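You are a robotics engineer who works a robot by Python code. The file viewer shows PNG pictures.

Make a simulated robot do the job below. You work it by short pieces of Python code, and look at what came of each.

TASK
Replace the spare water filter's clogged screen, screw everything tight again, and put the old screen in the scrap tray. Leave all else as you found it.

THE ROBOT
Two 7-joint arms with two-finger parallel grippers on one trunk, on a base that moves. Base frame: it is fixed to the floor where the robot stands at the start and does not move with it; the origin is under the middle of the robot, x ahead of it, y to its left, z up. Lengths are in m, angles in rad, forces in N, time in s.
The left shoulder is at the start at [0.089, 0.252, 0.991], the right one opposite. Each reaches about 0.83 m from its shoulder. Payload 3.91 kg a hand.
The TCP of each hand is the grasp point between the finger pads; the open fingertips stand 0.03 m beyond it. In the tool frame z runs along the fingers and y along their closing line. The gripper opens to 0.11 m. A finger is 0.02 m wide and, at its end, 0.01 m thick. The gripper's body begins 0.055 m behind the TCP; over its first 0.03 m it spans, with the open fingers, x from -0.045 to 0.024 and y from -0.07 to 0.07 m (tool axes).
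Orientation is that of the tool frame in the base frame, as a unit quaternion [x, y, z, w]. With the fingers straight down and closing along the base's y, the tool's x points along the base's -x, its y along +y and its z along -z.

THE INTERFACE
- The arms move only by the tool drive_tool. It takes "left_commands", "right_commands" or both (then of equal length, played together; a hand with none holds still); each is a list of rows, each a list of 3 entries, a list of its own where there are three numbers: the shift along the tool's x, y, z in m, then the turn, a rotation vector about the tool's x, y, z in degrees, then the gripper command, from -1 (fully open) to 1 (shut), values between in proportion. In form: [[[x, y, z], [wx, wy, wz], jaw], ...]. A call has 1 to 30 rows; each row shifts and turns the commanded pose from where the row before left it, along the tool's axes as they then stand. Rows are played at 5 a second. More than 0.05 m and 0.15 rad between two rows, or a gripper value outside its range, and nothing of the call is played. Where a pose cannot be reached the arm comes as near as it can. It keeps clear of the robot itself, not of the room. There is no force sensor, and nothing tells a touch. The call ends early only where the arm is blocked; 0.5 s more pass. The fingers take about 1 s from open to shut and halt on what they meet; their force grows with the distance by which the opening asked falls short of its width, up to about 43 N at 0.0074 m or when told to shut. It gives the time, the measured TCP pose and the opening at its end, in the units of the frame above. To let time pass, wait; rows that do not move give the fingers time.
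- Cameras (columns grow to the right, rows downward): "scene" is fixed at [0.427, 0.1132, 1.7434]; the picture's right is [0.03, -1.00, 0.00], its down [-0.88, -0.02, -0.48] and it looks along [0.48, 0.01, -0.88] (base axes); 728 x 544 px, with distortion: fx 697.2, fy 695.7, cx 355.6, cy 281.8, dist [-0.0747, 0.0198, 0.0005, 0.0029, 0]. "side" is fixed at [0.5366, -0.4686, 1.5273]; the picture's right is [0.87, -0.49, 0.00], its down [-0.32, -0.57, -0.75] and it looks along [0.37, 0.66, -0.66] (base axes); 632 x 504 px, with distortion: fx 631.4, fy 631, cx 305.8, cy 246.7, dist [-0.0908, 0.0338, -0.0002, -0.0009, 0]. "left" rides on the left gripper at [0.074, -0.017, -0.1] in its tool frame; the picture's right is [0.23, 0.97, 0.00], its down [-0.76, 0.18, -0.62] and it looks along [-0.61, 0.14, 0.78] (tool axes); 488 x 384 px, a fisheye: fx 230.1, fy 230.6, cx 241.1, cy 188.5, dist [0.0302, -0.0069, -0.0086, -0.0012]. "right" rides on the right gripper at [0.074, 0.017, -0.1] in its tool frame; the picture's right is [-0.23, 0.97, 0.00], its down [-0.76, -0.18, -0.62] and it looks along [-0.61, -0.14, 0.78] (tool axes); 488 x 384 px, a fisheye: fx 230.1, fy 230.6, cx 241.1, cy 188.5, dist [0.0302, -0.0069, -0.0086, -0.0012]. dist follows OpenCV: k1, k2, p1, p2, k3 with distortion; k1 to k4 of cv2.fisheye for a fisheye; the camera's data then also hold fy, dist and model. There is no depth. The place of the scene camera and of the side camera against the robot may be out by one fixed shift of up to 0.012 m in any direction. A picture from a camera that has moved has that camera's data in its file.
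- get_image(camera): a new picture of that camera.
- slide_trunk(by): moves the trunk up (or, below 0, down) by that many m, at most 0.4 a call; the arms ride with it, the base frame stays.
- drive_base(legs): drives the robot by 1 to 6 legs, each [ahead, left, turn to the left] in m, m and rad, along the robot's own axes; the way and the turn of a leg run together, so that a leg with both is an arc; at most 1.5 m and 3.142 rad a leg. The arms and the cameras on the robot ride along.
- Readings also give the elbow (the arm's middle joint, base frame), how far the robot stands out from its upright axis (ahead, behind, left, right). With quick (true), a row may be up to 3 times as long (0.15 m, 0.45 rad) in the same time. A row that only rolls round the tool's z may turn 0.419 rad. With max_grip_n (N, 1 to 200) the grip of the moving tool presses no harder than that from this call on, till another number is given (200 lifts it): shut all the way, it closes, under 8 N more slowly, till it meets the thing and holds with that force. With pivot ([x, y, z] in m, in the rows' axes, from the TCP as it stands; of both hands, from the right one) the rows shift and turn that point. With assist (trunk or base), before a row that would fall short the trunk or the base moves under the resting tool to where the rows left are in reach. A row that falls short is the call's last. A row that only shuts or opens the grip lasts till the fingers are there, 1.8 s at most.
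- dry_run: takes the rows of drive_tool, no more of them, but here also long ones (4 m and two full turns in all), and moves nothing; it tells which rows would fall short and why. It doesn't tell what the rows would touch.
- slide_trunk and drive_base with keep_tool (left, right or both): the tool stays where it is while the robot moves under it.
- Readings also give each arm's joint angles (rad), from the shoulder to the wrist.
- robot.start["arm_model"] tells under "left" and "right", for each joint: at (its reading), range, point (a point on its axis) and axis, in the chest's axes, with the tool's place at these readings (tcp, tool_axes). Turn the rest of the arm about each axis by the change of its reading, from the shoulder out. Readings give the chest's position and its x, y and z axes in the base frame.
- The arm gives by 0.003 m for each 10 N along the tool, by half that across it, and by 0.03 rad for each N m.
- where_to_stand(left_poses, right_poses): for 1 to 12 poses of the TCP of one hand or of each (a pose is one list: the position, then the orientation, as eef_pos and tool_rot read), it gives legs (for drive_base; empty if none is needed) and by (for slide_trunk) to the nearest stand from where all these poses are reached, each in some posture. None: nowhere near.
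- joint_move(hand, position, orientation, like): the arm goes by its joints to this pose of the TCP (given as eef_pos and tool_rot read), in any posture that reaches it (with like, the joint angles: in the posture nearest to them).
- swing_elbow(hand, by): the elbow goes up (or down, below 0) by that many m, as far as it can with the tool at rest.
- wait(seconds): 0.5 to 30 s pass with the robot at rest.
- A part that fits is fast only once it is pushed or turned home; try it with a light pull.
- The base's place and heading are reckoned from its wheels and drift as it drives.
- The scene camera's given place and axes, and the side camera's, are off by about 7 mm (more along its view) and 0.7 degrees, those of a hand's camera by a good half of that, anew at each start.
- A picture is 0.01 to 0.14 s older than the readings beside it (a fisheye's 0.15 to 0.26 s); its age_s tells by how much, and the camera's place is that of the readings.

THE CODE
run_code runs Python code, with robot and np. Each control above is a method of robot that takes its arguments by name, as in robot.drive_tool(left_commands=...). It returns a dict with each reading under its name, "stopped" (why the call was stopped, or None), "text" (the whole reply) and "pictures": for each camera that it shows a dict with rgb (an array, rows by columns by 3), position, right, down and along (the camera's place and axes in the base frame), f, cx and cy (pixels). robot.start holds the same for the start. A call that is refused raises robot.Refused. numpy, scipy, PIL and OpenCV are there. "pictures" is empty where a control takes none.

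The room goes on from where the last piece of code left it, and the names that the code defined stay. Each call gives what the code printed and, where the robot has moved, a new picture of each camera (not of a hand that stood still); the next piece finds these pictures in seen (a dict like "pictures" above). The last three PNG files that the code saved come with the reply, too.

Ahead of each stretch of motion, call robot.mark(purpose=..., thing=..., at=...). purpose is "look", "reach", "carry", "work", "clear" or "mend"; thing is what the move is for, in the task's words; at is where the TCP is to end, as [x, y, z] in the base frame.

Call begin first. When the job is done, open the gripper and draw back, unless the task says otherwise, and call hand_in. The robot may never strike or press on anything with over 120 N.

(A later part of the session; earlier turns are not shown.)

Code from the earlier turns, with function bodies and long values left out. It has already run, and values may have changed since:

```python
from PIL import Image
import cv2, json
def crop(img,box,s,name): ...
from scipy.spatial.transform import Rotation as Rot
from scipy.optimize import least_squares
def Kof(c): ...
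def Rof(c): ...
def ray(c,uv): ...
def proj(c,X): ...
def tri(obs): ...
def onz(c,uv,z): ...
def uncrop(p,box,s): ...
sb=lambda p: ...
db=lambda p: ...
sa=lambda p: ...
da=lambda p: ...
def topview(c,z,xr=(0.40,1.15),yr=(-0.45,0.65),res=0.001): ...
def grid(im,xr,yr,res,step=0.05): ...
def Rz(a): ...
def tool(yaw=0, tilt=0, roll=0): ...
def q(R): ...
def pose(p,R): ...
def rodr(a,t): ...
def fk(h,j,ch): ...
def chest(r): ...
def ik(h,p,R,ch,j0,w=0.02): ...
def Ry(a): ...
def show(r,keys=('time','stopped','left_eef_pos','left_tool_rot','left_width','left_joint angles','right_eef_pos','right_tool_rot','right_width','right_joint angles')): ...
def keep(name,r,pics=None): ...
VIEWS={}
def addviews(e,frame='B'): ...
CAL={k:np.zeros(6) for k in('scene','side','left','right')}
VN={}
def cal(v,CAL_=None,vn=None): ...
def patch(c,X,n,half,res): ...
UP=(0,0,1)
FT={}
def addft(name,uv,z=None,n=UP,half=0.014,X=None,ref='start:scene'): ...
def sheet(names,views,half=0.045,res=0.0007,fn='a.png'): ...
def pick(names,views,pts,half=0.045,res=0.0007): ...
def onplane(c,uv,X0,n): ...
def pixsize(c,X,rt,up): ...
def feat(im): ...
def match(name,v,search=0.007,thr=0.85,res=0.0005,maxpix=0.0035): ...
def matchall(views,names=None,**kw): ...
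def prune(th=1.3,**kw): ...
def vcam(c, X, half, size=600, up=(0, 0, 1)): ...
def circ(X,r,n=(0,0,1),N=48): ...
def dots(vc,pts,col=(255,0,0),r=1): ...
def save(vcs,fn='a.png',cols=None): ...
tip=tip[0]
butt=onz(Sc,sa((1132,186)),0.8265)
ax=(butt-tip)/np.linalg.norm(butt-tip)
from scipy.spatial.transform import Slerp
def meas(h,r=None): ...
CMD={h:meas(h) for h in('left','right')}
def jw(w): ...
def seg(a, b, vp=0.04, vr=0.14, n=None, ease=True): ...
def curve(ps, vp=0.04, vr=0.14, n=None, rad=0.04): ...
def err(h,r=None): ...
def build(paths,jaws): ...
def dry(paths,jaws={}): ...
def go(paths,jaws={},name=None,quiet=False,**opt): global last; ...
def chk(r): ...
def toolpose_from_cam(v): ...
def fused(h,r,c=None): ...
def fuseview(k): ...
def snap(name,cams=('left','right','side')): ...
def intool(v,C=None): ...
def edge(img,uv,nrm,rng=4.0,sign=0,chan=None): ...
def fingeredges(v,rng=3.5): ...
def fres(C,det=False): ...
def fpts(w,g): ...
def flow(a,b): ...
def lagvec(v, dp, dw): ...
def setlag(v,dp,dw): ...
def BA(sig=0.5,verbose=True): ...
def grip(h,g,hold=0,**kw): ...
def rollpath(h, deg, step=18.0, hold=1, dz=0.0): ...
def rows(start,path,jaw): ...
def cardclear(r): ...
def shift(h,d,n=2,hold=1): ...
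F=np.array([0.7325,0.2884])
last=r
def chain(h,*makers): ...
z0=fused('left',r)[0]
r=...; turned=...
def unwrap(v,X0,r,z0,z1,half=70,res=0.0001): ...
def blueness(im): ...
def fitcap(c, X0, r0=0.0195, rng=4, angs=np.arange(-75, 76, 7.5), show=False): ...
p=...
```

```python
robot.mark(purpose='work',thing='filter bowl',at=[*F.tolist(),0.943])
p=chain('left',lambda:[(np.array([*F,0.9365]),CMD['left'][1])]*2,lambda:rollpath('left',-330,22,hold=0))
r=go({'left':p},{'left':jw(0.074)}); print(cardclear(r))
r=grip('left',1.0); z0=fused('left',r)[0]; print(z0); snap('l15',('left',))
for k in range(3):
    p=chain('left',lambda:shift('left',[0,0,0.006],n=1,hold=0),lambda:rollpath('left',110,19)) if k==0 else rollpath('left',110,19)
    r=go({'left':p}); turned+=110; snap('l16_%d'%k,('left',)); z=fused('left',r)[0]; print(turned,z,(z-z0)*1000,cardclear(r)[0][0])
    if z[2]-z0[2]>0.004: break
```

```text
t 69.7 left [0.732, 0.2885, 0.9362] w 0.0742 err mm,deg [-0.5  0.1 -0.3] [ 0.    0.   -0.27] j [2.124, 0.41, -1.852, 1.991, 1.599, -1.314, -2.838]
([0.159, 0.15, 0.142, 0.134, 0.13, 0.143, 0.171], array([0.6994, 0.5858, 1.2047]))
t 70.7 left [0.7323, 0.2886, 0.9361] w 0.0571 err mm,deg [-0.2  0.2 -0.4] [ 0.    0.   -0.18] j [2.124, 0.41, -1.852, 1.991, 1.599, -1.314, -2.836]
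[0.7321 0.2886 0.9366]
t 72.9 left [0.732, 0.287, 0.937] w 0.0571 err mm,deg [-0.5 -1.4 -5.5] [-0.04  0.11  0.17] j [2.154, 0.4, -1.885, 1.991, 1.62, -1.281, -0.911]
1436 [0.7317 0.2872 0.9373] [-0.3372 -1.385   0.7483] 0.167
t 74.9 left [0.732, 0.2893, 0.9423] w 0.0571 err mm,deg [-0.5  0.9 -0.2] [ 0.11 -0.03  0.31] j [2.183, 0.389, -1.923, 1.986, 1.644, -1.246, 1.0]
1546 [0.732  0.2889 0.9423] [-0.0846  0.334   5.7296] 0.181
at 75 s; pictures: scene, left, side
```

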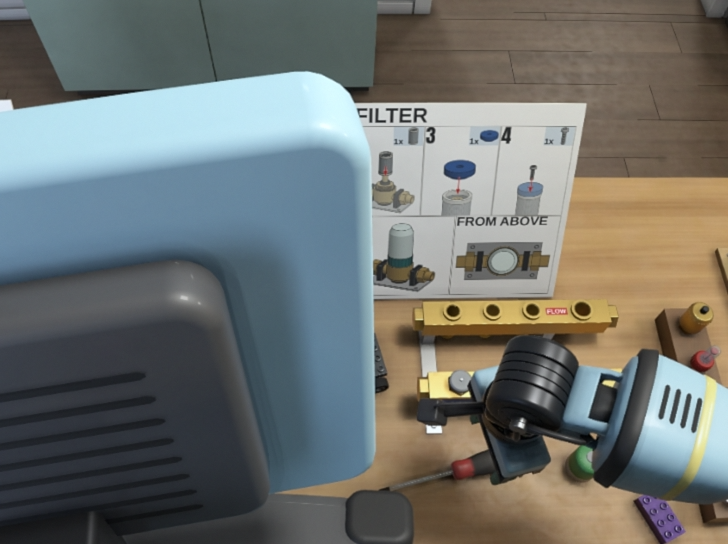

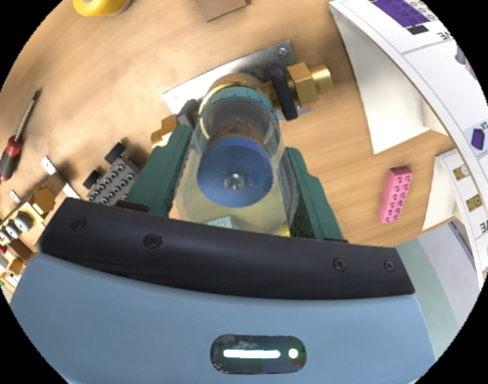

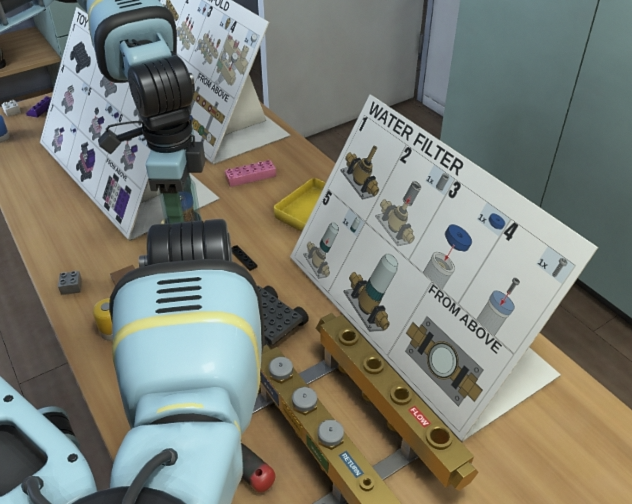

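```python
NV=[v+':left' for v in('l4','l5','l6','l7','l9','l10_0','l10_1','l10_2','l12_0','l12_1','l14_0','l16_1')]
def fitcap(c,X0,r0=0.0195,rng=4,angs=np.arange(-90,91,7.5),freer=False,nax=(0,0,1)):
    d=X0[:2]-c['position'][:2]; a0=np.arctan2(d[1],d[0]); a=a0+np.radians(angs); e=np.stack([np.cos(a),np.sin(a),0*a],1); X=np.array(X0,float); ch=blueness(c['rgb']); r_=r0
    for it in range(2):
        uv=proj(c,X+r_*e); t=proj(c,X+r_*e+1e-4*np.stack([-e[:,1],e[:,0],0*a],1))-uv; n=np.stack([-t[:,1],t[:,0]],1); n/=np.linalg.norm(n,axis=1)[:,None]; n*=np.sign((n*(proj(c,X+(r_+1e-3)*e)-uv)).sum(1))[:,None]
        E=np.array([edge(c['rgb'],p_,n_,rng if it==0 else 2,sign=-1,chan=ch)[0] for p_,n_ in zip(uv,n)])
        s=least_squares(lambda x:((proj(c,np.r_[x[:2],X[2]]+(x[2] if freer else r0)*e)-E)*n).sum(1),np.r_[X[:2],r_],loss='soft_l1',f_scale=0.3,x_scale=1e-3); X[:2]=s.x[:2]; r_=s.x[2] if freer else r0
    return X,r_,float(np.median(abs(s.fun)))
FT['captop']=dict(X=np.array([*F,0.9435]),n=UP,half=0.02,obs={},ref='l4:left',dead=True)
for v in NV+['l2:left','l3:left']:
    X,r_,e=fitcap(cal(v),FT['captop']['X'],freer=True); print(v,X,round(r_,5),round(e,2))
addft('pFR',proj(cal('l7:left'),[0.7665,0.2297,0.8076])[0],X=[0.7665,0.2297,0.8076],ref='l7:left',half=0.009)
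addft('pFL',proj(cal('l6:left'),[0.760,0.351,0.8076])[0],X=[0.760,0.351,0.8076],ref='l6:left',half=0.009)
FT['pFR']['obs']={}; FT['pFL']['obs']={}
NN=['cap','block','yellow','black','pNR','pNL','pFR','pFL']
sheet(NN,NV[:6],half=0.014,res=0.000167); sheet(NN,NV[6:],half=0.014,res=0.000167,fn='b.png')
```

```text
l4:left [0.7319 0.2883 0.9435] 0.01993 0.07
l5:left [0.7321 0.2881 0.9435] 0.02004 0.07
l6:left [0.7326 0.2868 0.9435] 0.02004 0.12
l7:left [0.7319 0.2886 0.9435] 0.01996 0.1
l9:left [0.7308 0.289  0.9435] 0.02007 0.06
l10_0:left [0.731  0.287  0.9435] 0.01978 0.07
l10_1:left [0.7341 0.2877 0.9435] 0.01999 0.16
l10_2:left [0.732  0.2888 0.9435] 0.02001 0.05
l12_0:left [0.7322 0.2869 0.9435] 0.01988 0.07
l12_1:left [0.733  0.2876 0.9435] 0.02004 0.15
l14_0:left [0.7314 0.287  0.9435] 0.01966 0.07
l16_1:left [0.7338 0.2874 0.9435] 0.02009 0.07
l2:left [0.7327 0.2879 0.9435] 0.01988 0.03
l3:left [0.7328 0.2879 0.9435] 0.01995 0.1
at 75 s; pictures: a.png, b.png
```

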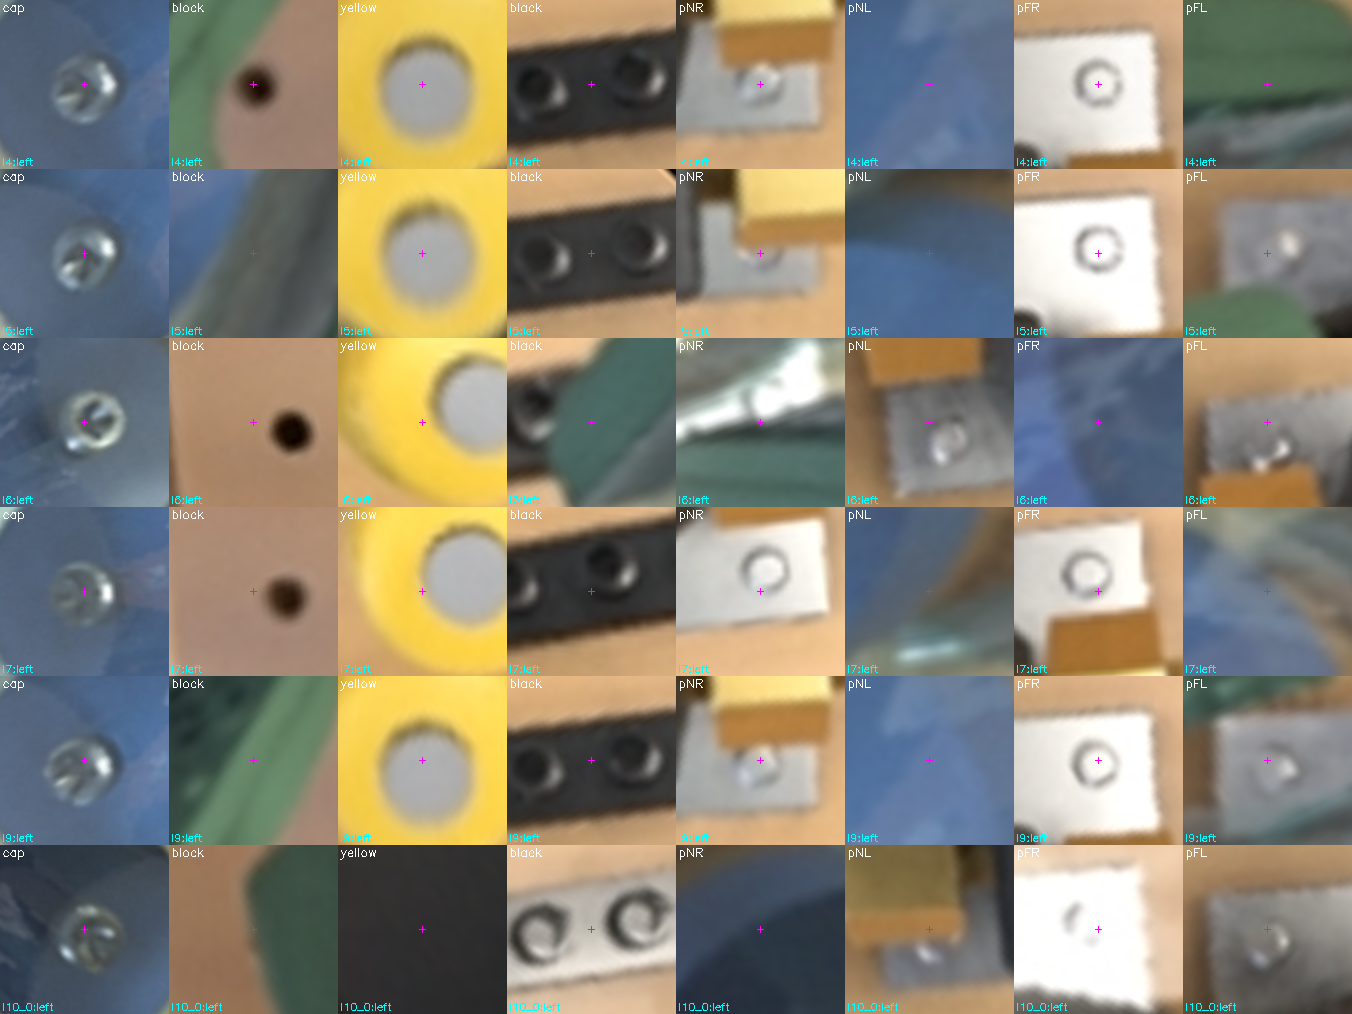

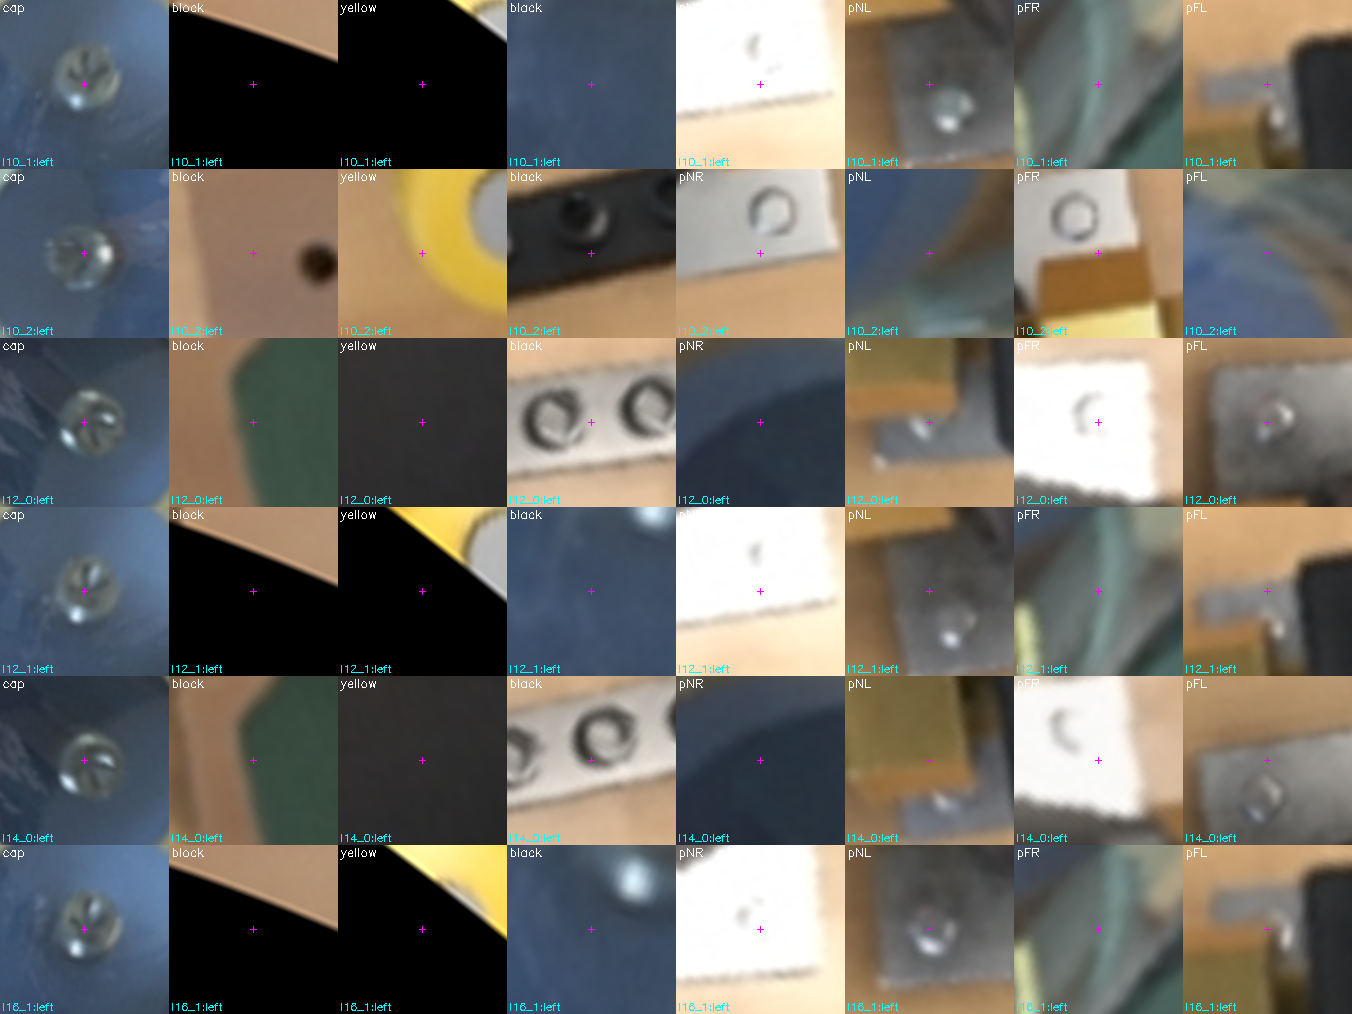

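```python
pick(NN,NV[:6],[(85,89),(255,87),(427,91),(589,83),(760,84),(1098,83),(85,258),(428,257),(591,251),(1098,248),(97,421),(291,432),(480,402),(948,440),(82,594),(286,598),(469,578),(561,578),(765,570),(1086,574),(80,772),(426,774),(586,763),(1095,763),(757,766)],half=0.014,res=0.000167)
for v in NV+['l2:left','l3:left']:
    X,r_,e=fitcap(cal(v),FT['captop']['X'],r0=0.02); FT['captop']['obs'][v]=proj(cal(v),X)[0]
for v in NV:
    if v not in('l4:left','l9:left'): setlag(v,[0,0,0],[0,0,0.07])
fingeredges('l9:left',2.5)
EXTRA=[lambda C,vn,X: np.array([X['f1'][2]-X['f2'][2],X['pNR'][2]-X['pNL'][2],X['pNR'][2]-X['pFR'][2],X['m1'][2]-X['m3'][2],X['yellow'][2]-X['green'][2],X['ret'][2]-X['flow'][2],X['cap'][0]-X['captop'][0],X['cap'][1]-X['captop'][1]])/0.0005]
_=BA()
print(last['left_joint angles'])
for spot in([0.585,0.43],[0.595,0.40],[0.60,0.47]):
    pL=chain('left',lambda:curve([CMD['left'],(np.array([*F,1.06]),CMD['left'][1]),(np.array([*spot,1.04]),tool(-90)),(np.array([*spot,0.875]),tool(-90))],rad=0.025))
    dry({'left':pL[:30]})
    print(ik('left',np.array([*spot,0.875]),tool(-90),chest(last),last['left_joint angles']))
```

```text
scene [ 0.0135  0.0117 -0.002  -0.0008  0.0084 -0.0181] +- [0.0022 0.0026 0.002  0.0026 0.0024 0.0013]
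side [-0.0027  0.0123 -0.0084 -0.0043 -0.0021  0.0085] +- [0.0021 0.0028 0.002  0.0026 0.002  0.0019]
left [ 0.0016  0.0035  0.0041 -0.0043  0.0079 -0.0001] +- [0.0002 0.0011 0.0014 0.0015 0.0012 0.0008]
right [0.0023 0.0018 0.0071 0.0034 0.0005 0.0004] +- [0.0003 0.0011 0.0014 0.0021 0.0019 0.0009]
A [-0.0075 -0.003   0.0002 -0.0002  0.0002 -0.0034] +- [0.0017 0.0015 0.0008 0.0017 0.0018 0.0025]
fing [ 0.0019 -0.0003 -0.6257  0.     -0.      0.    ] +- [0.0003 0.0001 0.5679 1.     1.     1.    ]
block [0.6264 0.3067 0.8162] [0.0004 0.0004 0.0018] 12
yellow [0.5761 0.2152 0.8547] [0.0005 0.0004 0.0018] 13
green [ 0.6522 -0.2105  0.8547] [0.0009 0.001  0.0018] 4
cap [0.7323 0.2877 0.9477] [0.0002 0.0002 0.0017] 11
m1 [ 0.7349 -0.0372  0.8995] [0.0007 0.0007 0.002 ] 4
m2 [ 0.737  -0.0904  0.8986] [0.0007 0.0008 0.0021] 4
m3 [ 0.7407 -0.1448  0.8998] [0.0009 0.001  0.0021] 3
ret [ 0.744  -0.187   0.8832] [0.0008 0.001  0.002 ] 3
flow [ 0.8467 -0.1745  0.8832] [0.0009 0.001  0.002 ] 4
f1 [ 0.7005 -0.0126  0.806 ] [0.0006 0.0006 0.002 ] 7
f2 [ 0.7113 -0.1827  0.806 ] [0.0008 0.0011 0.002 ] 3
black [0.8169 0.2618 0.8052] [0.0005 0.0004 0.0022] 10
new [ 0.6894 -0.3109  0.8615] [0.0012 0.0017 0.0028] 3
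pink [0.93   0.4714 0.8197] [0.0027 0.0026 0.0053] 2
tip [0.6109 0.0549 0.8088] [0.0007 0.0007 0.0023] 3
pNR [0.7047 0.2262 0.8086] [0.0004 0.0003 0.0019] 7
pNL [0.6971 0.3463 0.8088] [0.0004 0.0005 0.002 ] 4
captop [0.7324 0.2879 0.9445] [0.0002 0.0002 0.0017] 14
pFR [0.7668 0.23   0.8085] [0.0003 0.0004 0.002 ] 4
{'start:scene': (67, 0.18), 'start:right': (5, 0.54), 'start:left': (1, 0.32), 'start:side': (60, 0.25), 'up:right': (10, 0.36), 'up:left': (10, 0.13), 'drive:right': (27, 0.33), 'drive:left': (11, 0.14), 'r1:right': (6, 0.35), 'l1:left': (25, 0.24), 'l2:left': (8, 0.56), 'l3:left': (5, 0.33), 'l4:left': (7, 0.13), 'l5:left': (5, 0.16), 'l6:left': (5, 0.26), 'l7:left': (7, 0.47), 'l9:left': (6, 0.22), 'l10_0:left': (1, 0.15), 'l10_1:left': (1, 0.27), 'l10_2:left': (1, 0.09), 'l12_0:left': (1, 0.15), 'l12_1:left': (1, 0.02), 'l14_0:left': (1, 0.05), 'l16_1:left': (1, 0.24)}
[2.183, 0.389, -1.923, 1.986, 1.644, -1.246, 1.0]
17 rows: left hand would fall short: row 11, 12, 13, 14 (row 11: joint 4 at its end (1 is at the shoulder); short by 0.026 m and 0.122 rad; the last pose is in reach with the trunk moved by 0.05 m; with assist the robot looks for a place from which the rows are in reach)
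(array([ 2.1698,  0.7581, -2.2947,  2.4833,  1.2201, -1.109 ,  0.1798]), np.float64(0.023078955325850407), np.float64(0.044564963524090034))
17 rows: left hand would fall short: row 11, 12, 13, 15 (row 11: joint 4 at its end (1 is at the shoulder); short by 0.007 m and 0.035 rad; the last pose is in reach with the trunk moved by 0.05 m; with assist the robot looks for a place from which the rows are in reach)
(array([ 2.1663,  0.6453, -2.2533,  2.4833,  1.2208, -1.111 ,  0.2963]), np.float64(0.010513072085451198), np.float64(0.020314415695535864))
17 rows: left hand would fall short: row 11, 12, 13, 14 (row 11: joint 4 at its end (1 is at the shoulder); short by 0.025 m and 0.105 rad; the last pose is in reach with the trunk moved by 0.05 m; with assist the robot looks for a place from which the rows are in reach)
(array([ 2.216 ,  0.959 , -2.3416,  2.4833,  1.22  , -1.1212, -0.0224]), np.float64(0.017065206643665225), np.float64(0.03295797045487524))
at 75 s; pictures: scene, side
```

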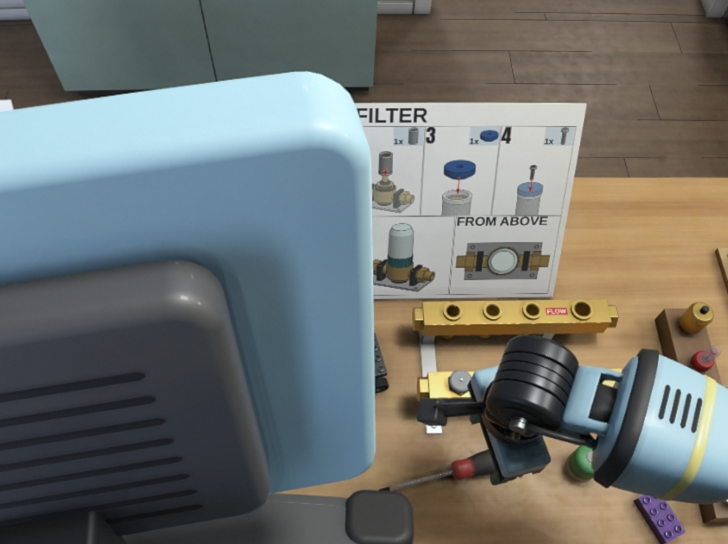

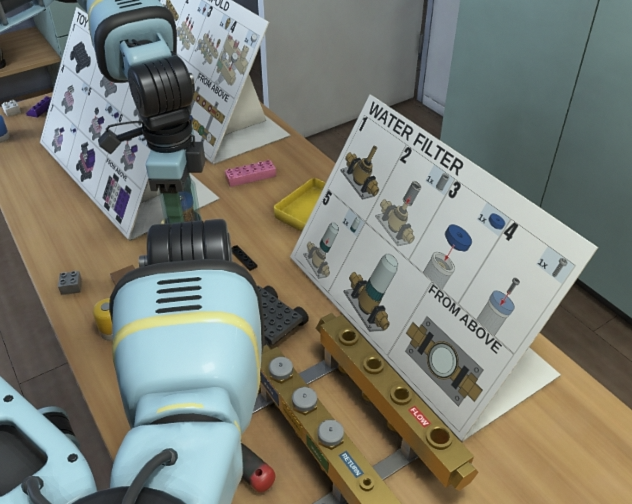

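```python
ZT=0.803; F=np.array([0.7323,0.2880])
xr=(0.48,1.12);yr=(-0.40,0.52); res=0.00065
im=grid(topview(cal('start:scene'),ZT,xr,yr,res),xr,yr,res,0.05)
def tv(p): return (int((yr[1]-p[1])/res),int((xr[1]-p[0])/res))
BS=np.array([0.648,0.135]); cv2.circle(im,tv(BS),int(0.029/res),(255,0,0),2); cv2.circle(im,tv(F),int(0.029/res),(255,0,0),1)
Image.fromarray(im).save('a.png')
pL=curve([CMD['left'],(np.array([*F,1.055]),CMD['left'][1]),(np.array([0.67,0.17,1.05]),tool(-75)),(np.array([*BS,0.96]),tool(-90)),(np.array([*BS,0.885]),tool(-90))],rad=0.025)
dry({'left':pL}); print(np.array([p[0] for p in pL]))
print(ik('left',np.array([*BS,0.875]),tool(-90),chest(last),last['left_joint angles']))
```

```text
15 rows: every row is in reach
[[0.7325 0.2883 0.9669]
 [0.7324 0.2882 0.9947]
 [0.7324 0.2881 1.0254]
 [0.7279 0.2797 1.0535]
 [0.7178 0.2606 1.0538]
 [0.7073 0.2407 1.053 ]
 [0.6966 0.2205 1.0521]
 [0.6859 0.2001 1.0513]
 [0.6752 0.1798 1.05  ]
 [0.665  0.162  1.0294]
 [0.6572 0.1497 0.9978]
 [0.6505 0.1389 0.9674]
 [0.648  0.135  0.9372]
 [0.648  0.135  0.9094]
 [0.648  0.135  0.885 ]]
(array([ 2.0271, -0.1106, -1.9389,  1.7857,  1.5423, -1.1944,  0.3254]), np.float64(1.4221912822984226e-05), np.float64(4.574030747675482e-05))
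at 75 s; pictures: scene, side, a.png
```

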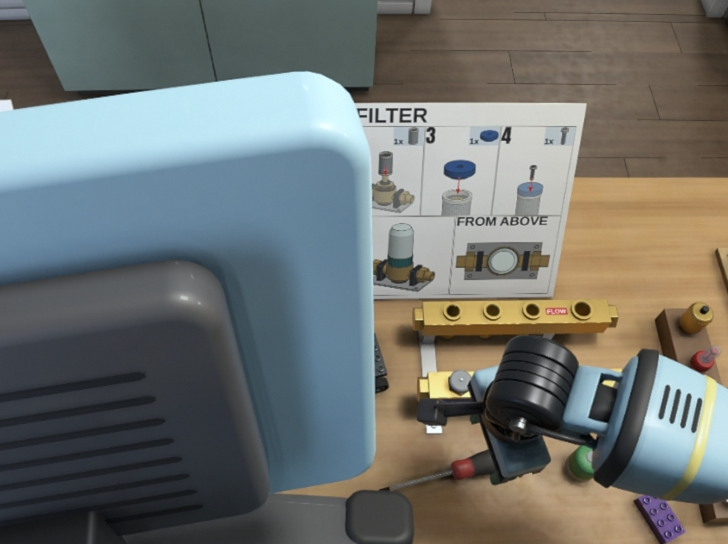

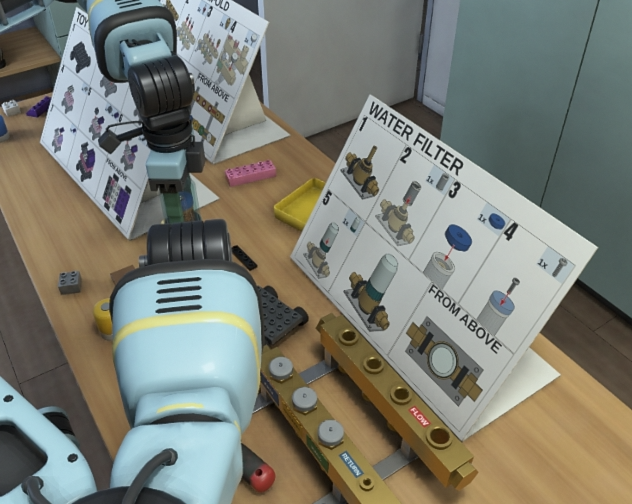

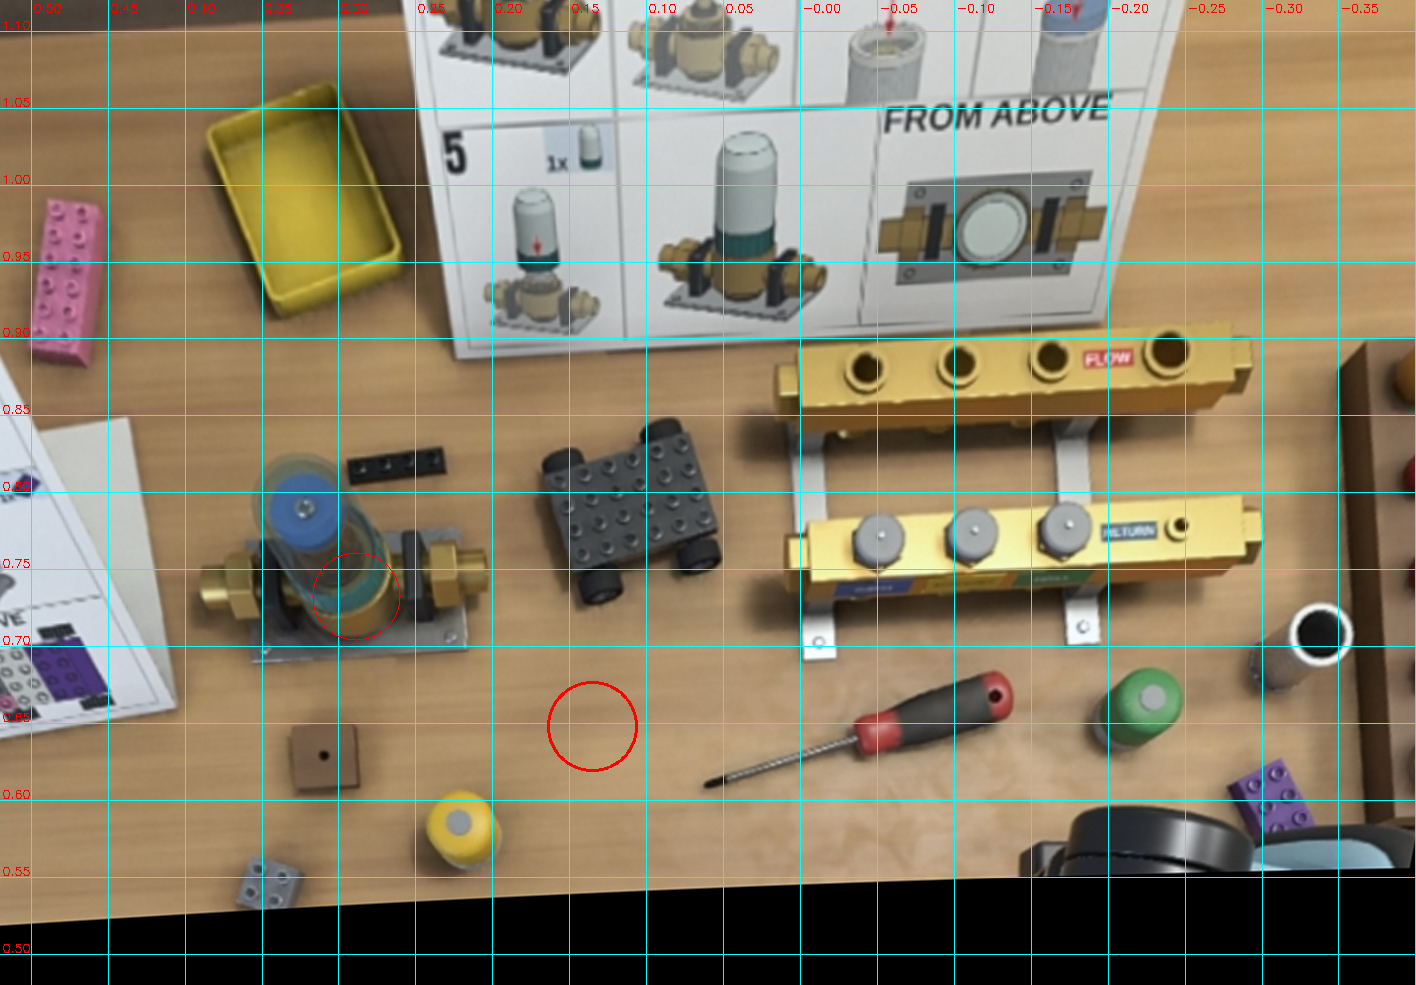

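```python
out=[]
for v in('start:side','start:right'):
    vc=vcam(cal(v),[*F,0.86],0.065,750)
    for z,r_,col in[(0.861,0.029,(255,0,0)),(0.888,0.029,(255,255,0))]: dots(vc,circ([*F,z],r_),col)
    out.append(vc)
save(out)
Sc,Dc=cal('start:scene'),cal('start:side')
print('card corners z',tri([(Sc,(276,299)),(Dc,(291,258))]),tri([(Sc,(129,441)),(Dc,(129,238))]))
vs=['start:scene','start:side','l2:left','l4:left','l7:left','l12_2:left']
for z in (0.800,0.803,0.806):
    pass
im=[np.hstack([patch(cal(v),np.array([0.69,0.15,z]),UP,0.06,0.0005)[0] for v in('start:scene','start:side','l2:left','l5:left')]) for z in(0.803,)]
def tablez(v1,v2,X,half=0.035):
    sc=[]; zs=np.arange(0.790,0.816,0.0005)
    for z in zs:
        a,b=[feat(patch(cal(v),np.array([*X,z]),UP,half,0.0007)[0]) for v in(v1,v2)]
        a,b=[cv2.GaussianBlur(x,(0,0),1.5)-cv2.GaussianBlur(x,(0,0),7) for x in(a,b)]; sc.append(np.corrcoef(a[8:-8,8:-8].ravel(),b[8:-8,8:-8].ravel())[0,1])
    return round(zs[np.argmax(sc)],4),round(max(sc),2)
print(tablez('l5:left','l2:left',(0.66,0.14)),tablez('l4:left','start:scene',(0.66,0.17),0.025),tablez('l4:left','l2:left',(0.66,0.18),0.025),tablez('l9:left','start:scene',(0.86,0.35)),tablez('l9:left','l1:left',(0.86,0.35)))
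```

```text
card corners z (array([0.8874, 0.2223, 0.8035]), array([0.0003, 0.0003])) (array([0.6604, 0.4024, 0.8099]), array([0.0014, 0.0014]))
(np.float64(0.806), np.float64(0.94)) (np.float64(0.8025), np.float64(0.92)) (np.float64(0.8115), np.float64(0.93)) (np.float64(0.8045), np.float64(0.93)) (np.float64(0.8025), np.float64(0.93))
at 75 s; pictures: a.png
```

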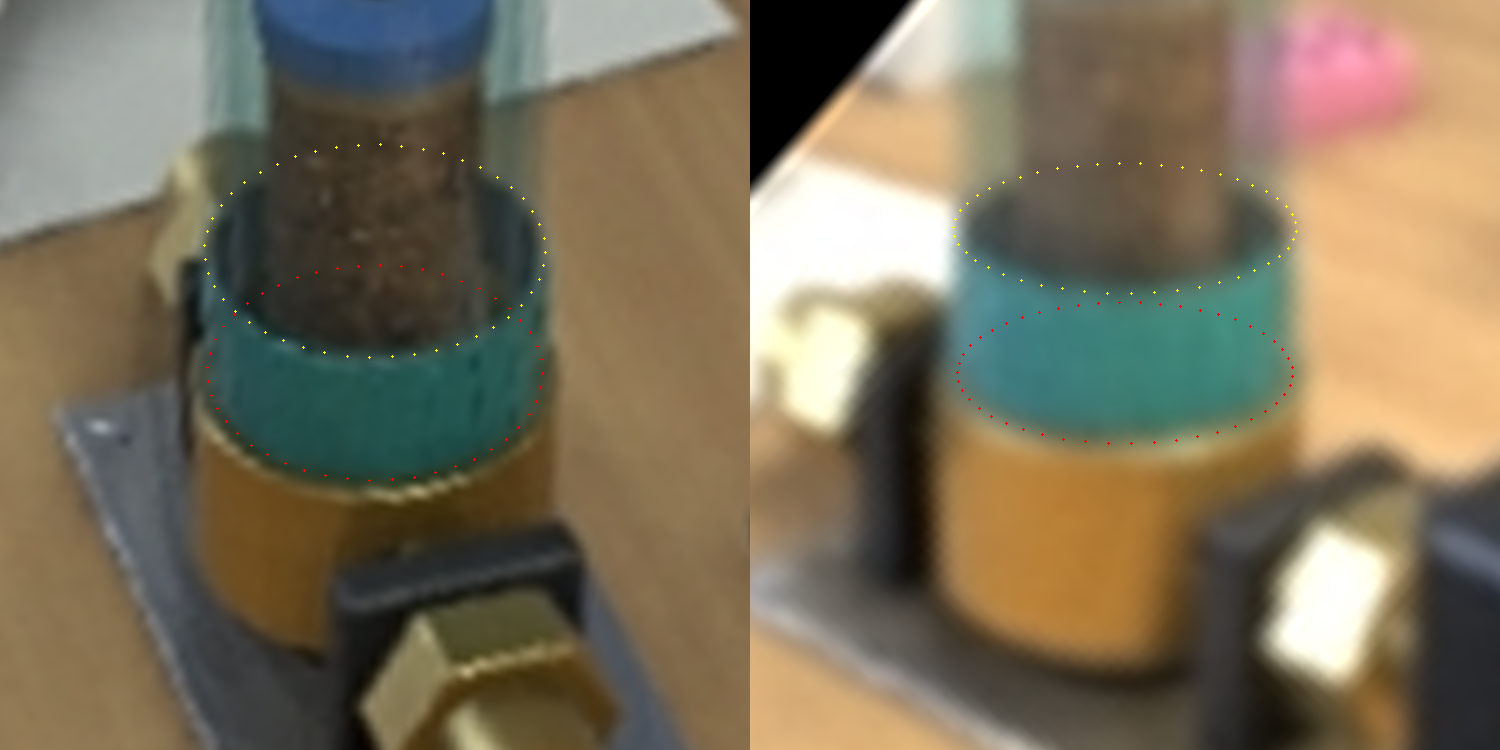

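```python
BS=np.array([0.650,0.140])
pL=chain('left',lambda:curve([CMD['left'],(np.array([*F,1.055]),CMD['left'][1]),(np.array([0.67,0.175,1.05]),tool(-75)),(np.array([*BS,0.96]),tool(-90)),(np.array([*BS,0.880]),tool(-90))],vp=0.035,rad=0.025),lambda:shift('left',[0,0,-0.011],n=3,hold=1))
robot.mark(purpose='carry',thing='filter bowl',at=[*BS.tolist(),0.871])
r=go({'left':pL}); snap('l17',('left','right','side')); print(fused('left',r)[0])
```

```text
t 79.0 left [0.6494, 0.1384, 0.8705] w 0.0571 err mm,deg [-0.6 -1.6  1.5] [0.08 0.08 0.16] j [2.037, -0.098, -1.939, 1.799, 1.538, -1.194, 0.332]
[0.6496 0.1384 0.8709]
at 79 s; pictures: scene, left, side
```

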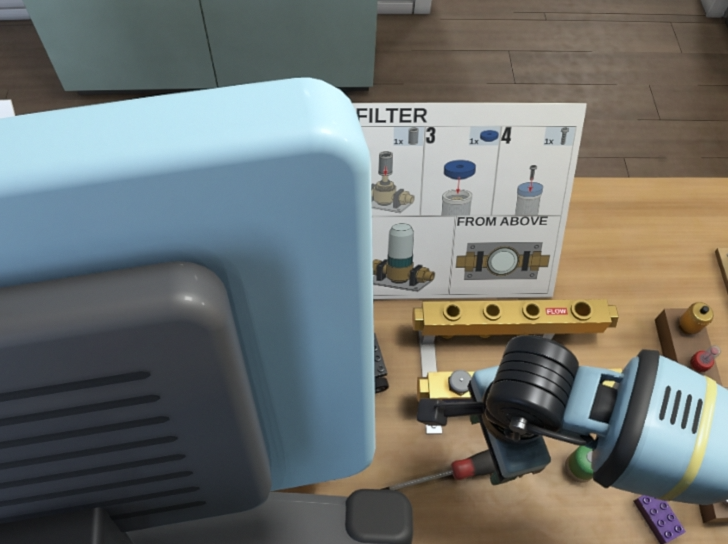

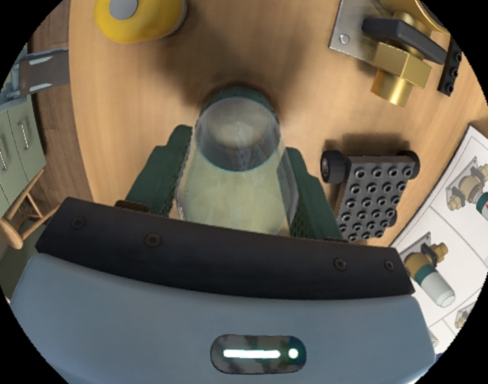

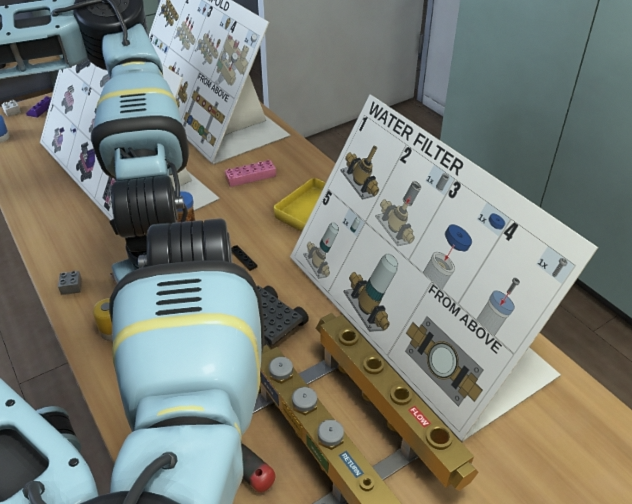

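```python
BOWL=np.array([0.6495,0.1385,0.8707])
matchall(['l17:right']); fingeredges('l17:right',2.5); _=prune(verbose=False); print(CAL['right'],VN.get('l17:right'),FT['captop']['X'],FT['f1']['X'])
Sc,Dc=cal('start:scene'),cal('start:side')
tip=tri([(Sc,sa((92,466))),(Dc,da((125,120)))])[0]; butt=onz(Sc,sa((1132,186)),tip[2]+0.013); print(tip,butt,np.linalg.norm(butt-tip))
def silh(c,A,ax_,s,r_,rng=2.5):
    X=A+ax_*s; e=np.cross(ax_,X-c['position']); e/=np.linalg.norm(e); o=[]
    for sg in(1,-1):
        uv=proj(c,X+sg*e*r_)[0]; t=proj(c,X+sg*e*r_+ax_*1e-3)[0]-uv; n=np.array([-t[1],t[0]]); n/=np.linalg.norm(n)
        E,m=edge(c['rgb'],uv,n,rng); _,d=ray(c,E); dv=X-c['position']; nn=np.cross(e,ax_); o.append(((d*(dv@nn)/(d@nn))-dv)@e)
    return (o[0]+o[1])/2,(o[0]-o[1])/2,e
ax=(butt-tip)/np.linalg.norm(butt-tip)
pr_={0.108:0.0135,0.116:0.0135,0.126:0.012,0.135:0.0135,0.145:0.015,0.155:0.0155,0.165:0.0155,0.175:0.0155,0.185:0.015,0.195:0.0145}
for v in('start:scene','start:right','up:right','drive:right','l17:right'):
    o=[silh(cal(v),tip,ax,s_,r_) for s_,r_ in pr_.items()]; print(v,'e',o[0][2].round(2),'\n  mid',(np.array([x[0] for x in o])*1e3).round(1),'\n  rad',(np.array([x[1] for x in o])*1e3).round(1))
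out=[]
for v in ('start:scene','start:right','l17:right','drive:right'):
    vc=vcam(cal(v),tip+ax*0.13,0.09,700,up=(1,0,0))
    for s_,r_ in list(pr_.items())+[(0.02,0.0025),(0.05,0.0025),(0.08,0.0025),(0.1,0.0025)]:
        X=tip+ax*s_; e=np.cross(ax,X-vc['position']); e/=np.linalg.norm(e); dots(vc,[X+e*r_,X-e*r_],(0,255,0),1)
    dots(vc,[butt],(0,0,255),2); out.append(vc)
save(out,cols=2)
```

```text
Traceback (most recent call last):
  File "code48", line 3, in <module>
    matchall(['l17:right']); fingeredges('l17:right',2.5); _=prune(verbose=False); print(CAL['right'],VN.get('l17:right'),FT['captop']['X'],FT['f1']['X'])
    ~~~~~~~~^^^^^^^^^^^^^^^
  File "code14", line 37, in matchall
    m=match(nm,v,**kw)
  File "code14", line 12, in match
    Xr=onplane(cr,f['obs'][f['ref']],f['X'],n); X=f['X']
                  ~~~~~~~~^^^^^^^^^^
KeyError: 'l6:left'
at 79 s; pictures: none, as the robot has not moved
```

```python
del FT['pFL']
matchall(['l17:right']); fingeredges('l17:right',2.5); _=prune(verbose=False); print(CAL['right'],VN.get('l17:right'),FT['captop']['X'],FT['f1']['X'])
Sc,Dc=cal('start:scene'),cal('start:side')
tip=tri([(Sc,sa((92,466))),(Dc,da((125,120)))])[0]; butt=onz(Sc,sa((1132,186)),tip[2]+0.013); print(tip,butt,np.linalg.norm(butt-tip))
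def silh(c,A,ax_,s,r_,rng=2.5):
    X=A+ax_*s; e=np.cross(ax_,X-c['position']); e/=np.linalg.norm(e); o=[]
    for sg in(1,-1):
        uv=proj(c,X+sg*e*r_)[0]; t=proj(c,X+sg*e*r_+ax_*1e-3)[0]-uv; n=np.array([-t[1],t[0]]); n/=np.linalg.norm(n)
        E,m=edge(c['rgb'],uv,n,rng); _,d=ray(c,E); dv=X-c['position']; nn=np.cross(e,ax_); o.append(((d*(dv@nn)/(d@nn))-dv)@e)
    return (o[0]+o[1])/2,(o[0]-o[1])/2,e
ax=(butt-tip)/np.linalg.norm(butt-tip)
pr_={0.108:0.0135,0.116:0.0135,0.126:0.012,0.135:0.0135,0.145:0.015,0.155:0.0155,0.165:0.0155,0.175:0.0155,0.185:0.015,0.195:0.0145}
for v in('start:scene','start:right','up:right','drive:right','l17:right'):
    o=[silh(cal(v),tip,ax,s_,r_) for s_,r_ in pr_.items()]; print(v,'e',o[0][2].round(2),'\n  mid',(np.array([x[0] for x in o])*1e3).round(1),'\n  rad',(np.array([x[1] for x in o])*1e3).round(1))
out=[]
for v in ('start:scene','start:right','l17:right','drive:right'):
    vc=vcam(cal(v),tip+ax*0.13,0.09,700,up=(1,0,0))
    for s_,r_ in list(pr_.items())+[(0.02,0.0025),(0.05,0.0025),(0.08,0.0025),(0.1,0.0025)]:
        X=tip+ax*s_; e=np.cross(ax,X-vc['position']); e/=np.linalg.norm(e); dots(vc,[X+e*r_,X-e*r_],(0,255,0),1)
    dots(vc,[butt],(0,0,255),2); out.append(vc)
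save(out,cols=2)
```

```text
l17:right 6; 
[ 0.0024  0.0019  0.0072  0.0037 -0.0002 -0.    ] [-0.     -0.0005  0.0002  0.0006 -0.0002 -0.0008] [0.7324 0.2878 0.9445] [ 0.7004 -0.0127  0.8062]
[0.6084 0.0628 0.8076] [ 0.6661 -0.1343  0.8206] 0.20579910546861205
start:scene e [0.94 0.29 0.18] 
  mid [-0.6 -0.8 -1.2 -0.6 -0.4 -0.  -0.  -0.1  0.1  0.2] 
  rad [13.3 13.1 13.6 14.4 15.5 16.  15.9 16.1 16.  15.7]
start:right e [0.73 0.26 0.64] 
  mid [ 0.  -1.6 -1.3 -0.3  0.1 -0.3 -0.  -0.3 -0.1 -2.3] 
  rad [13.3 14.5 14.1 14.8 16.  17.1 16.6 17.  16.6 13.7]
up:right e [0.85 0.28 0.45] 
  mid [-0.1 -2.2 -0.2 -0.   0.1 -0.3  0.1  0.2 -0.1  0.2] 
  rad [13.4 10.9 13.6 14.3 15.6 16.3 16.1 16.4 16.7 16. ]
drive:right e [ 0.91  0.24 -0.33] 
  mid [ 2.6  2.8 -1.8  1.7  1.3  1.5  1.4  1.5  1.4  2.6] 
  rad [14.7 14.9 10.4 14.9 16.1 16.8 16.9 17.1 16.7 14.4]
l17:right e [ 0.96  0.28 -0.06] 
  mid [-0.2 -0.4 -0.2 -0.1 -0.2 -0.2 -0.2  0.1 -0.1 -0.1] 
  rad [12.9 12.5 12.5 13.8 15.2 16.  15.9 16.3 16.1 16. ]
at 79 s; pictures: a.png
```

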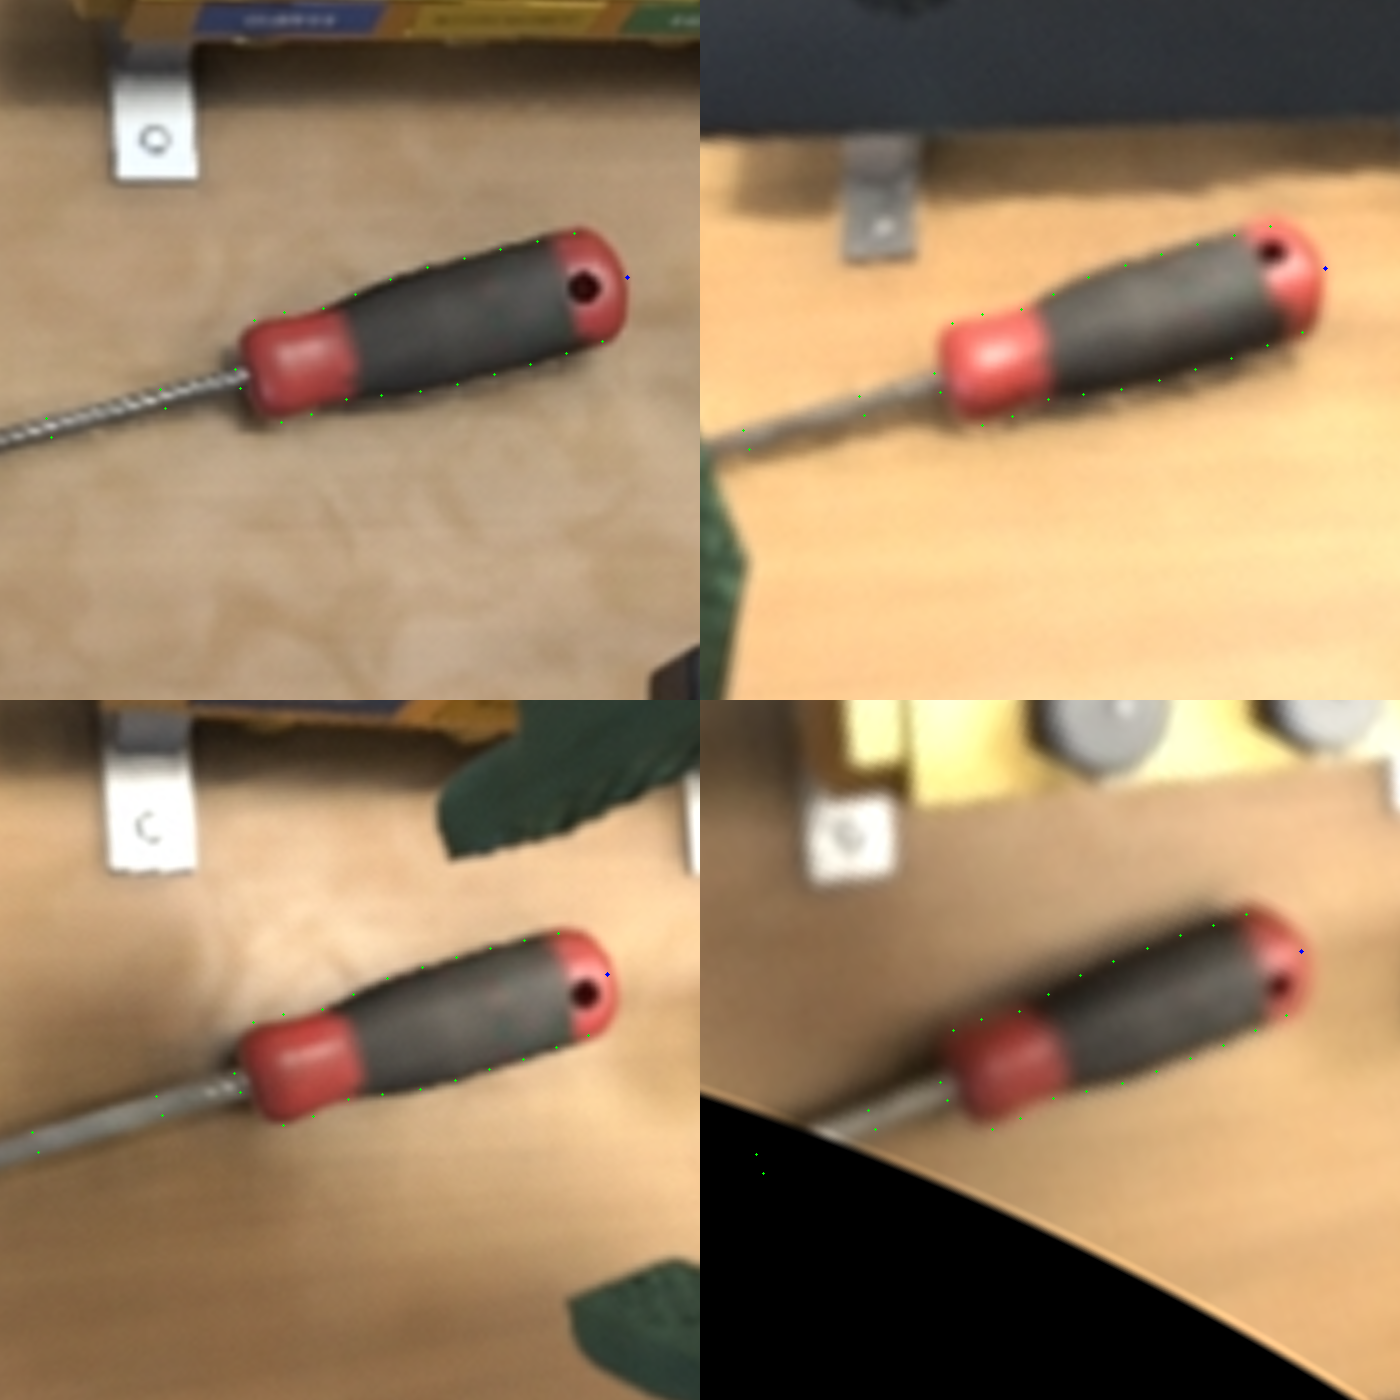

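```python
u=-ax.copy(); u[2]=0; u/=np.linalg.norm(u); yawS=np.degrees(np.arctan2(-u[1],-u[0])); SR=0.120
Aw=tip+ax*SR; Aw[2]=0.8168
Rg=Rot.from_rotvec(u*np.radians(-3)).as_matrix()@tool(yawS); print(Rg[:,2])
if Rg[0,2]<0: Rg=Rot.from_rotvec(u*np.radians(3)).as_matrix()@tool(yawS)
Gp=Aw-Rg[:,2]*0.0175; print(Gp,Rg)
PICK=(Gp,Rg); aR=Rg.T@ax; oR=Rg.T@(Aw-Gp); print(aR,oR)
def handR(X,psi):
    # right hand pose that stands the screwdriver upright with its point SR at X
    R=tool(psi,90); v=R@aR; w=np.cross(v,[0,0,1.]); R=Rot.from_rotvec(w/np.linalg.norm(w)*np.arccos(v[2])).as_matrix()@R
    return (np.array(X)-R@oR,R)
def simik(h,path,j0,ch):
    out=[]; j=np.array(j0,float)
    for p,R in path:
        j,e1,e2=ik(h,p,R,ch,j,w=0.01); out.append(np.r_[j,e1,e2])
    return np.array(out)
ch=chest(last); jp=ik('right',*PICK,ch,last['right_joint angles'],w=0.01); print(jp)
for psi in(20,45,70):
    H=handR([0.7323,0.27,1.095],psi); mid=Slerp([0,1],Rot.from_matrix([Rg,H[1]]))([0.15,0.6]).as_matrix()
    path=curve([PICK,(Gp+[0,0,0.09],Rg),(np.array([0.68,-0.02,1.02]),mid[0]),(np.array([0.74,0.10,1.10]),mid[1]),H])
    s=simik('right',path,jp[0],ch); print(psi,len(path)); print(s[::3].round(2)); print(s[-1].round(2),fk('right',s[-1,:7],ch)[2][3])
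```

```text
[ 0.0502  0.0147 -0.9986]
[ 0.6412 -0.0524  0.8343] [[-0.2811  0.9584  0.0502]
 [ 0.9597  0.2807  0.0147]
 [ 0.      0.0523 -0.9986]]
[-0.998   0.0033 -0.0631] [ 0.     -0.      0.0175]
(array([ 1.7829,  1.201 , -1.932 ,  2.3979, -2.0864,  1.2385, -0.5619]), np.float64(2.9580899598903254e-06), np.float64(8.386836756793031e-06))
20 21
[[ 1.83  1.23 -1.9   2.44 -2.02  1.28 -0.57  0.    0.  ]
 [ 2.24  1.19 -2.    2.48 -1.75  1.36 -0.61  0.01  0.02]
 [ 2.8   0.86 -2.3   2.48 -1.63  1.21 -0.6   0.01  0.03]
 [ 2.94  0.53 -2.33  2.48 -1.8   1.1  -0.5   0.02  0.04]
 [ 2.94  0.33 -2.25  2.48 -2.07  1.2  -0.43  0.02  0.04]
 [ 2.94 -0.   -2.24  2.48 -2.31  1.35 -0.26  0.02  0.03]
 [ 2.94 -0.25 -2.25  2.48 -2.5   1.54 -0.2   0.    0.  ]]
[ 2.94 -0.37 -2.26  2.44 -2.59  1.61 -0.24  0.    0.  ] [0.5737 0.1175 1.4036]
45 23
[[ 1.83  1.23 -1.9   2.44 -2.02  1.28 -0.57  0.    0.  ]
 [ 2.25  1.2  -2.02  2.48 -1.75  1.35 -0.63  0.01  0.02]
 [ 2.87  0.9  -2.4   2.48 -1.64  1.1  -0.7   0.02  0.04]
 [ 2.94  0.69 -2.38  2.48 -1.84  0.97 -0.67  0.03  0.06]
 [ 2.94  0.57 -2.35  2.48 -2.18  0.94 -0.62  0.04  0.07]
 [ 2.94  0.34 -2.41  2.48 -2.67  0.95 -0.39  0.05  0.05]
 [ 2.07  0.58 -1.66  2.48 -2.83  1.32 -1.32  0.04  0.08]
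 [ 0.72  0.09 -0.59  2.48 -2.83  1.18 -2.97  0.02  0.08]]
[ 0.75  0.13 -0.64  2.48 -2.83  1.12 -2.97  0.01  0.07] [ 0.514  -0.0499  0.8623]
70 25
[[ 1.83  1.23 -1.9   2.44 -2.02  1.28 -0.57  0.    0.  ]
 [ 2.26  1.21 -2.03  2.48 -1.75  1.33 -0.65  0.01  0.02]
 [ 2.91  0.96 -2.46  2.48 -1.63  1.02 -0.79  0.02  0.04]
 [ 2.94  0.87 -2.43  2.48 -1.83  0.86 -0.87  0.04  0.07]
 [ 2.94  0.82 -2.44  2.48 -2.2   0.68 -0.87  0.04  0.07]
 [ 2.88  0.78 -2.47  2.48 -2.82  0.57 -0.67  0.04  0.05]
 [ 1.99  0.95 -1.66  2.48 -2.83  0.69 -1.43  0.03  0.03]
 [ 1.54  0.84 -1.29  2.48 -2.83  0.62 -1.94  0.    0.  ]
 [ 1.57  0.75 -1.36  2.35 -2.83  0.4  -2.16  0.    0.  ]]
[ 1.57  0.75 -1.36  2.35 -2.83  0.4  -2.16  0.    0.  ] [ 0.6266 -0.2287  1.0678]
at 79 s; pictures: none, as the robot has not moved
```

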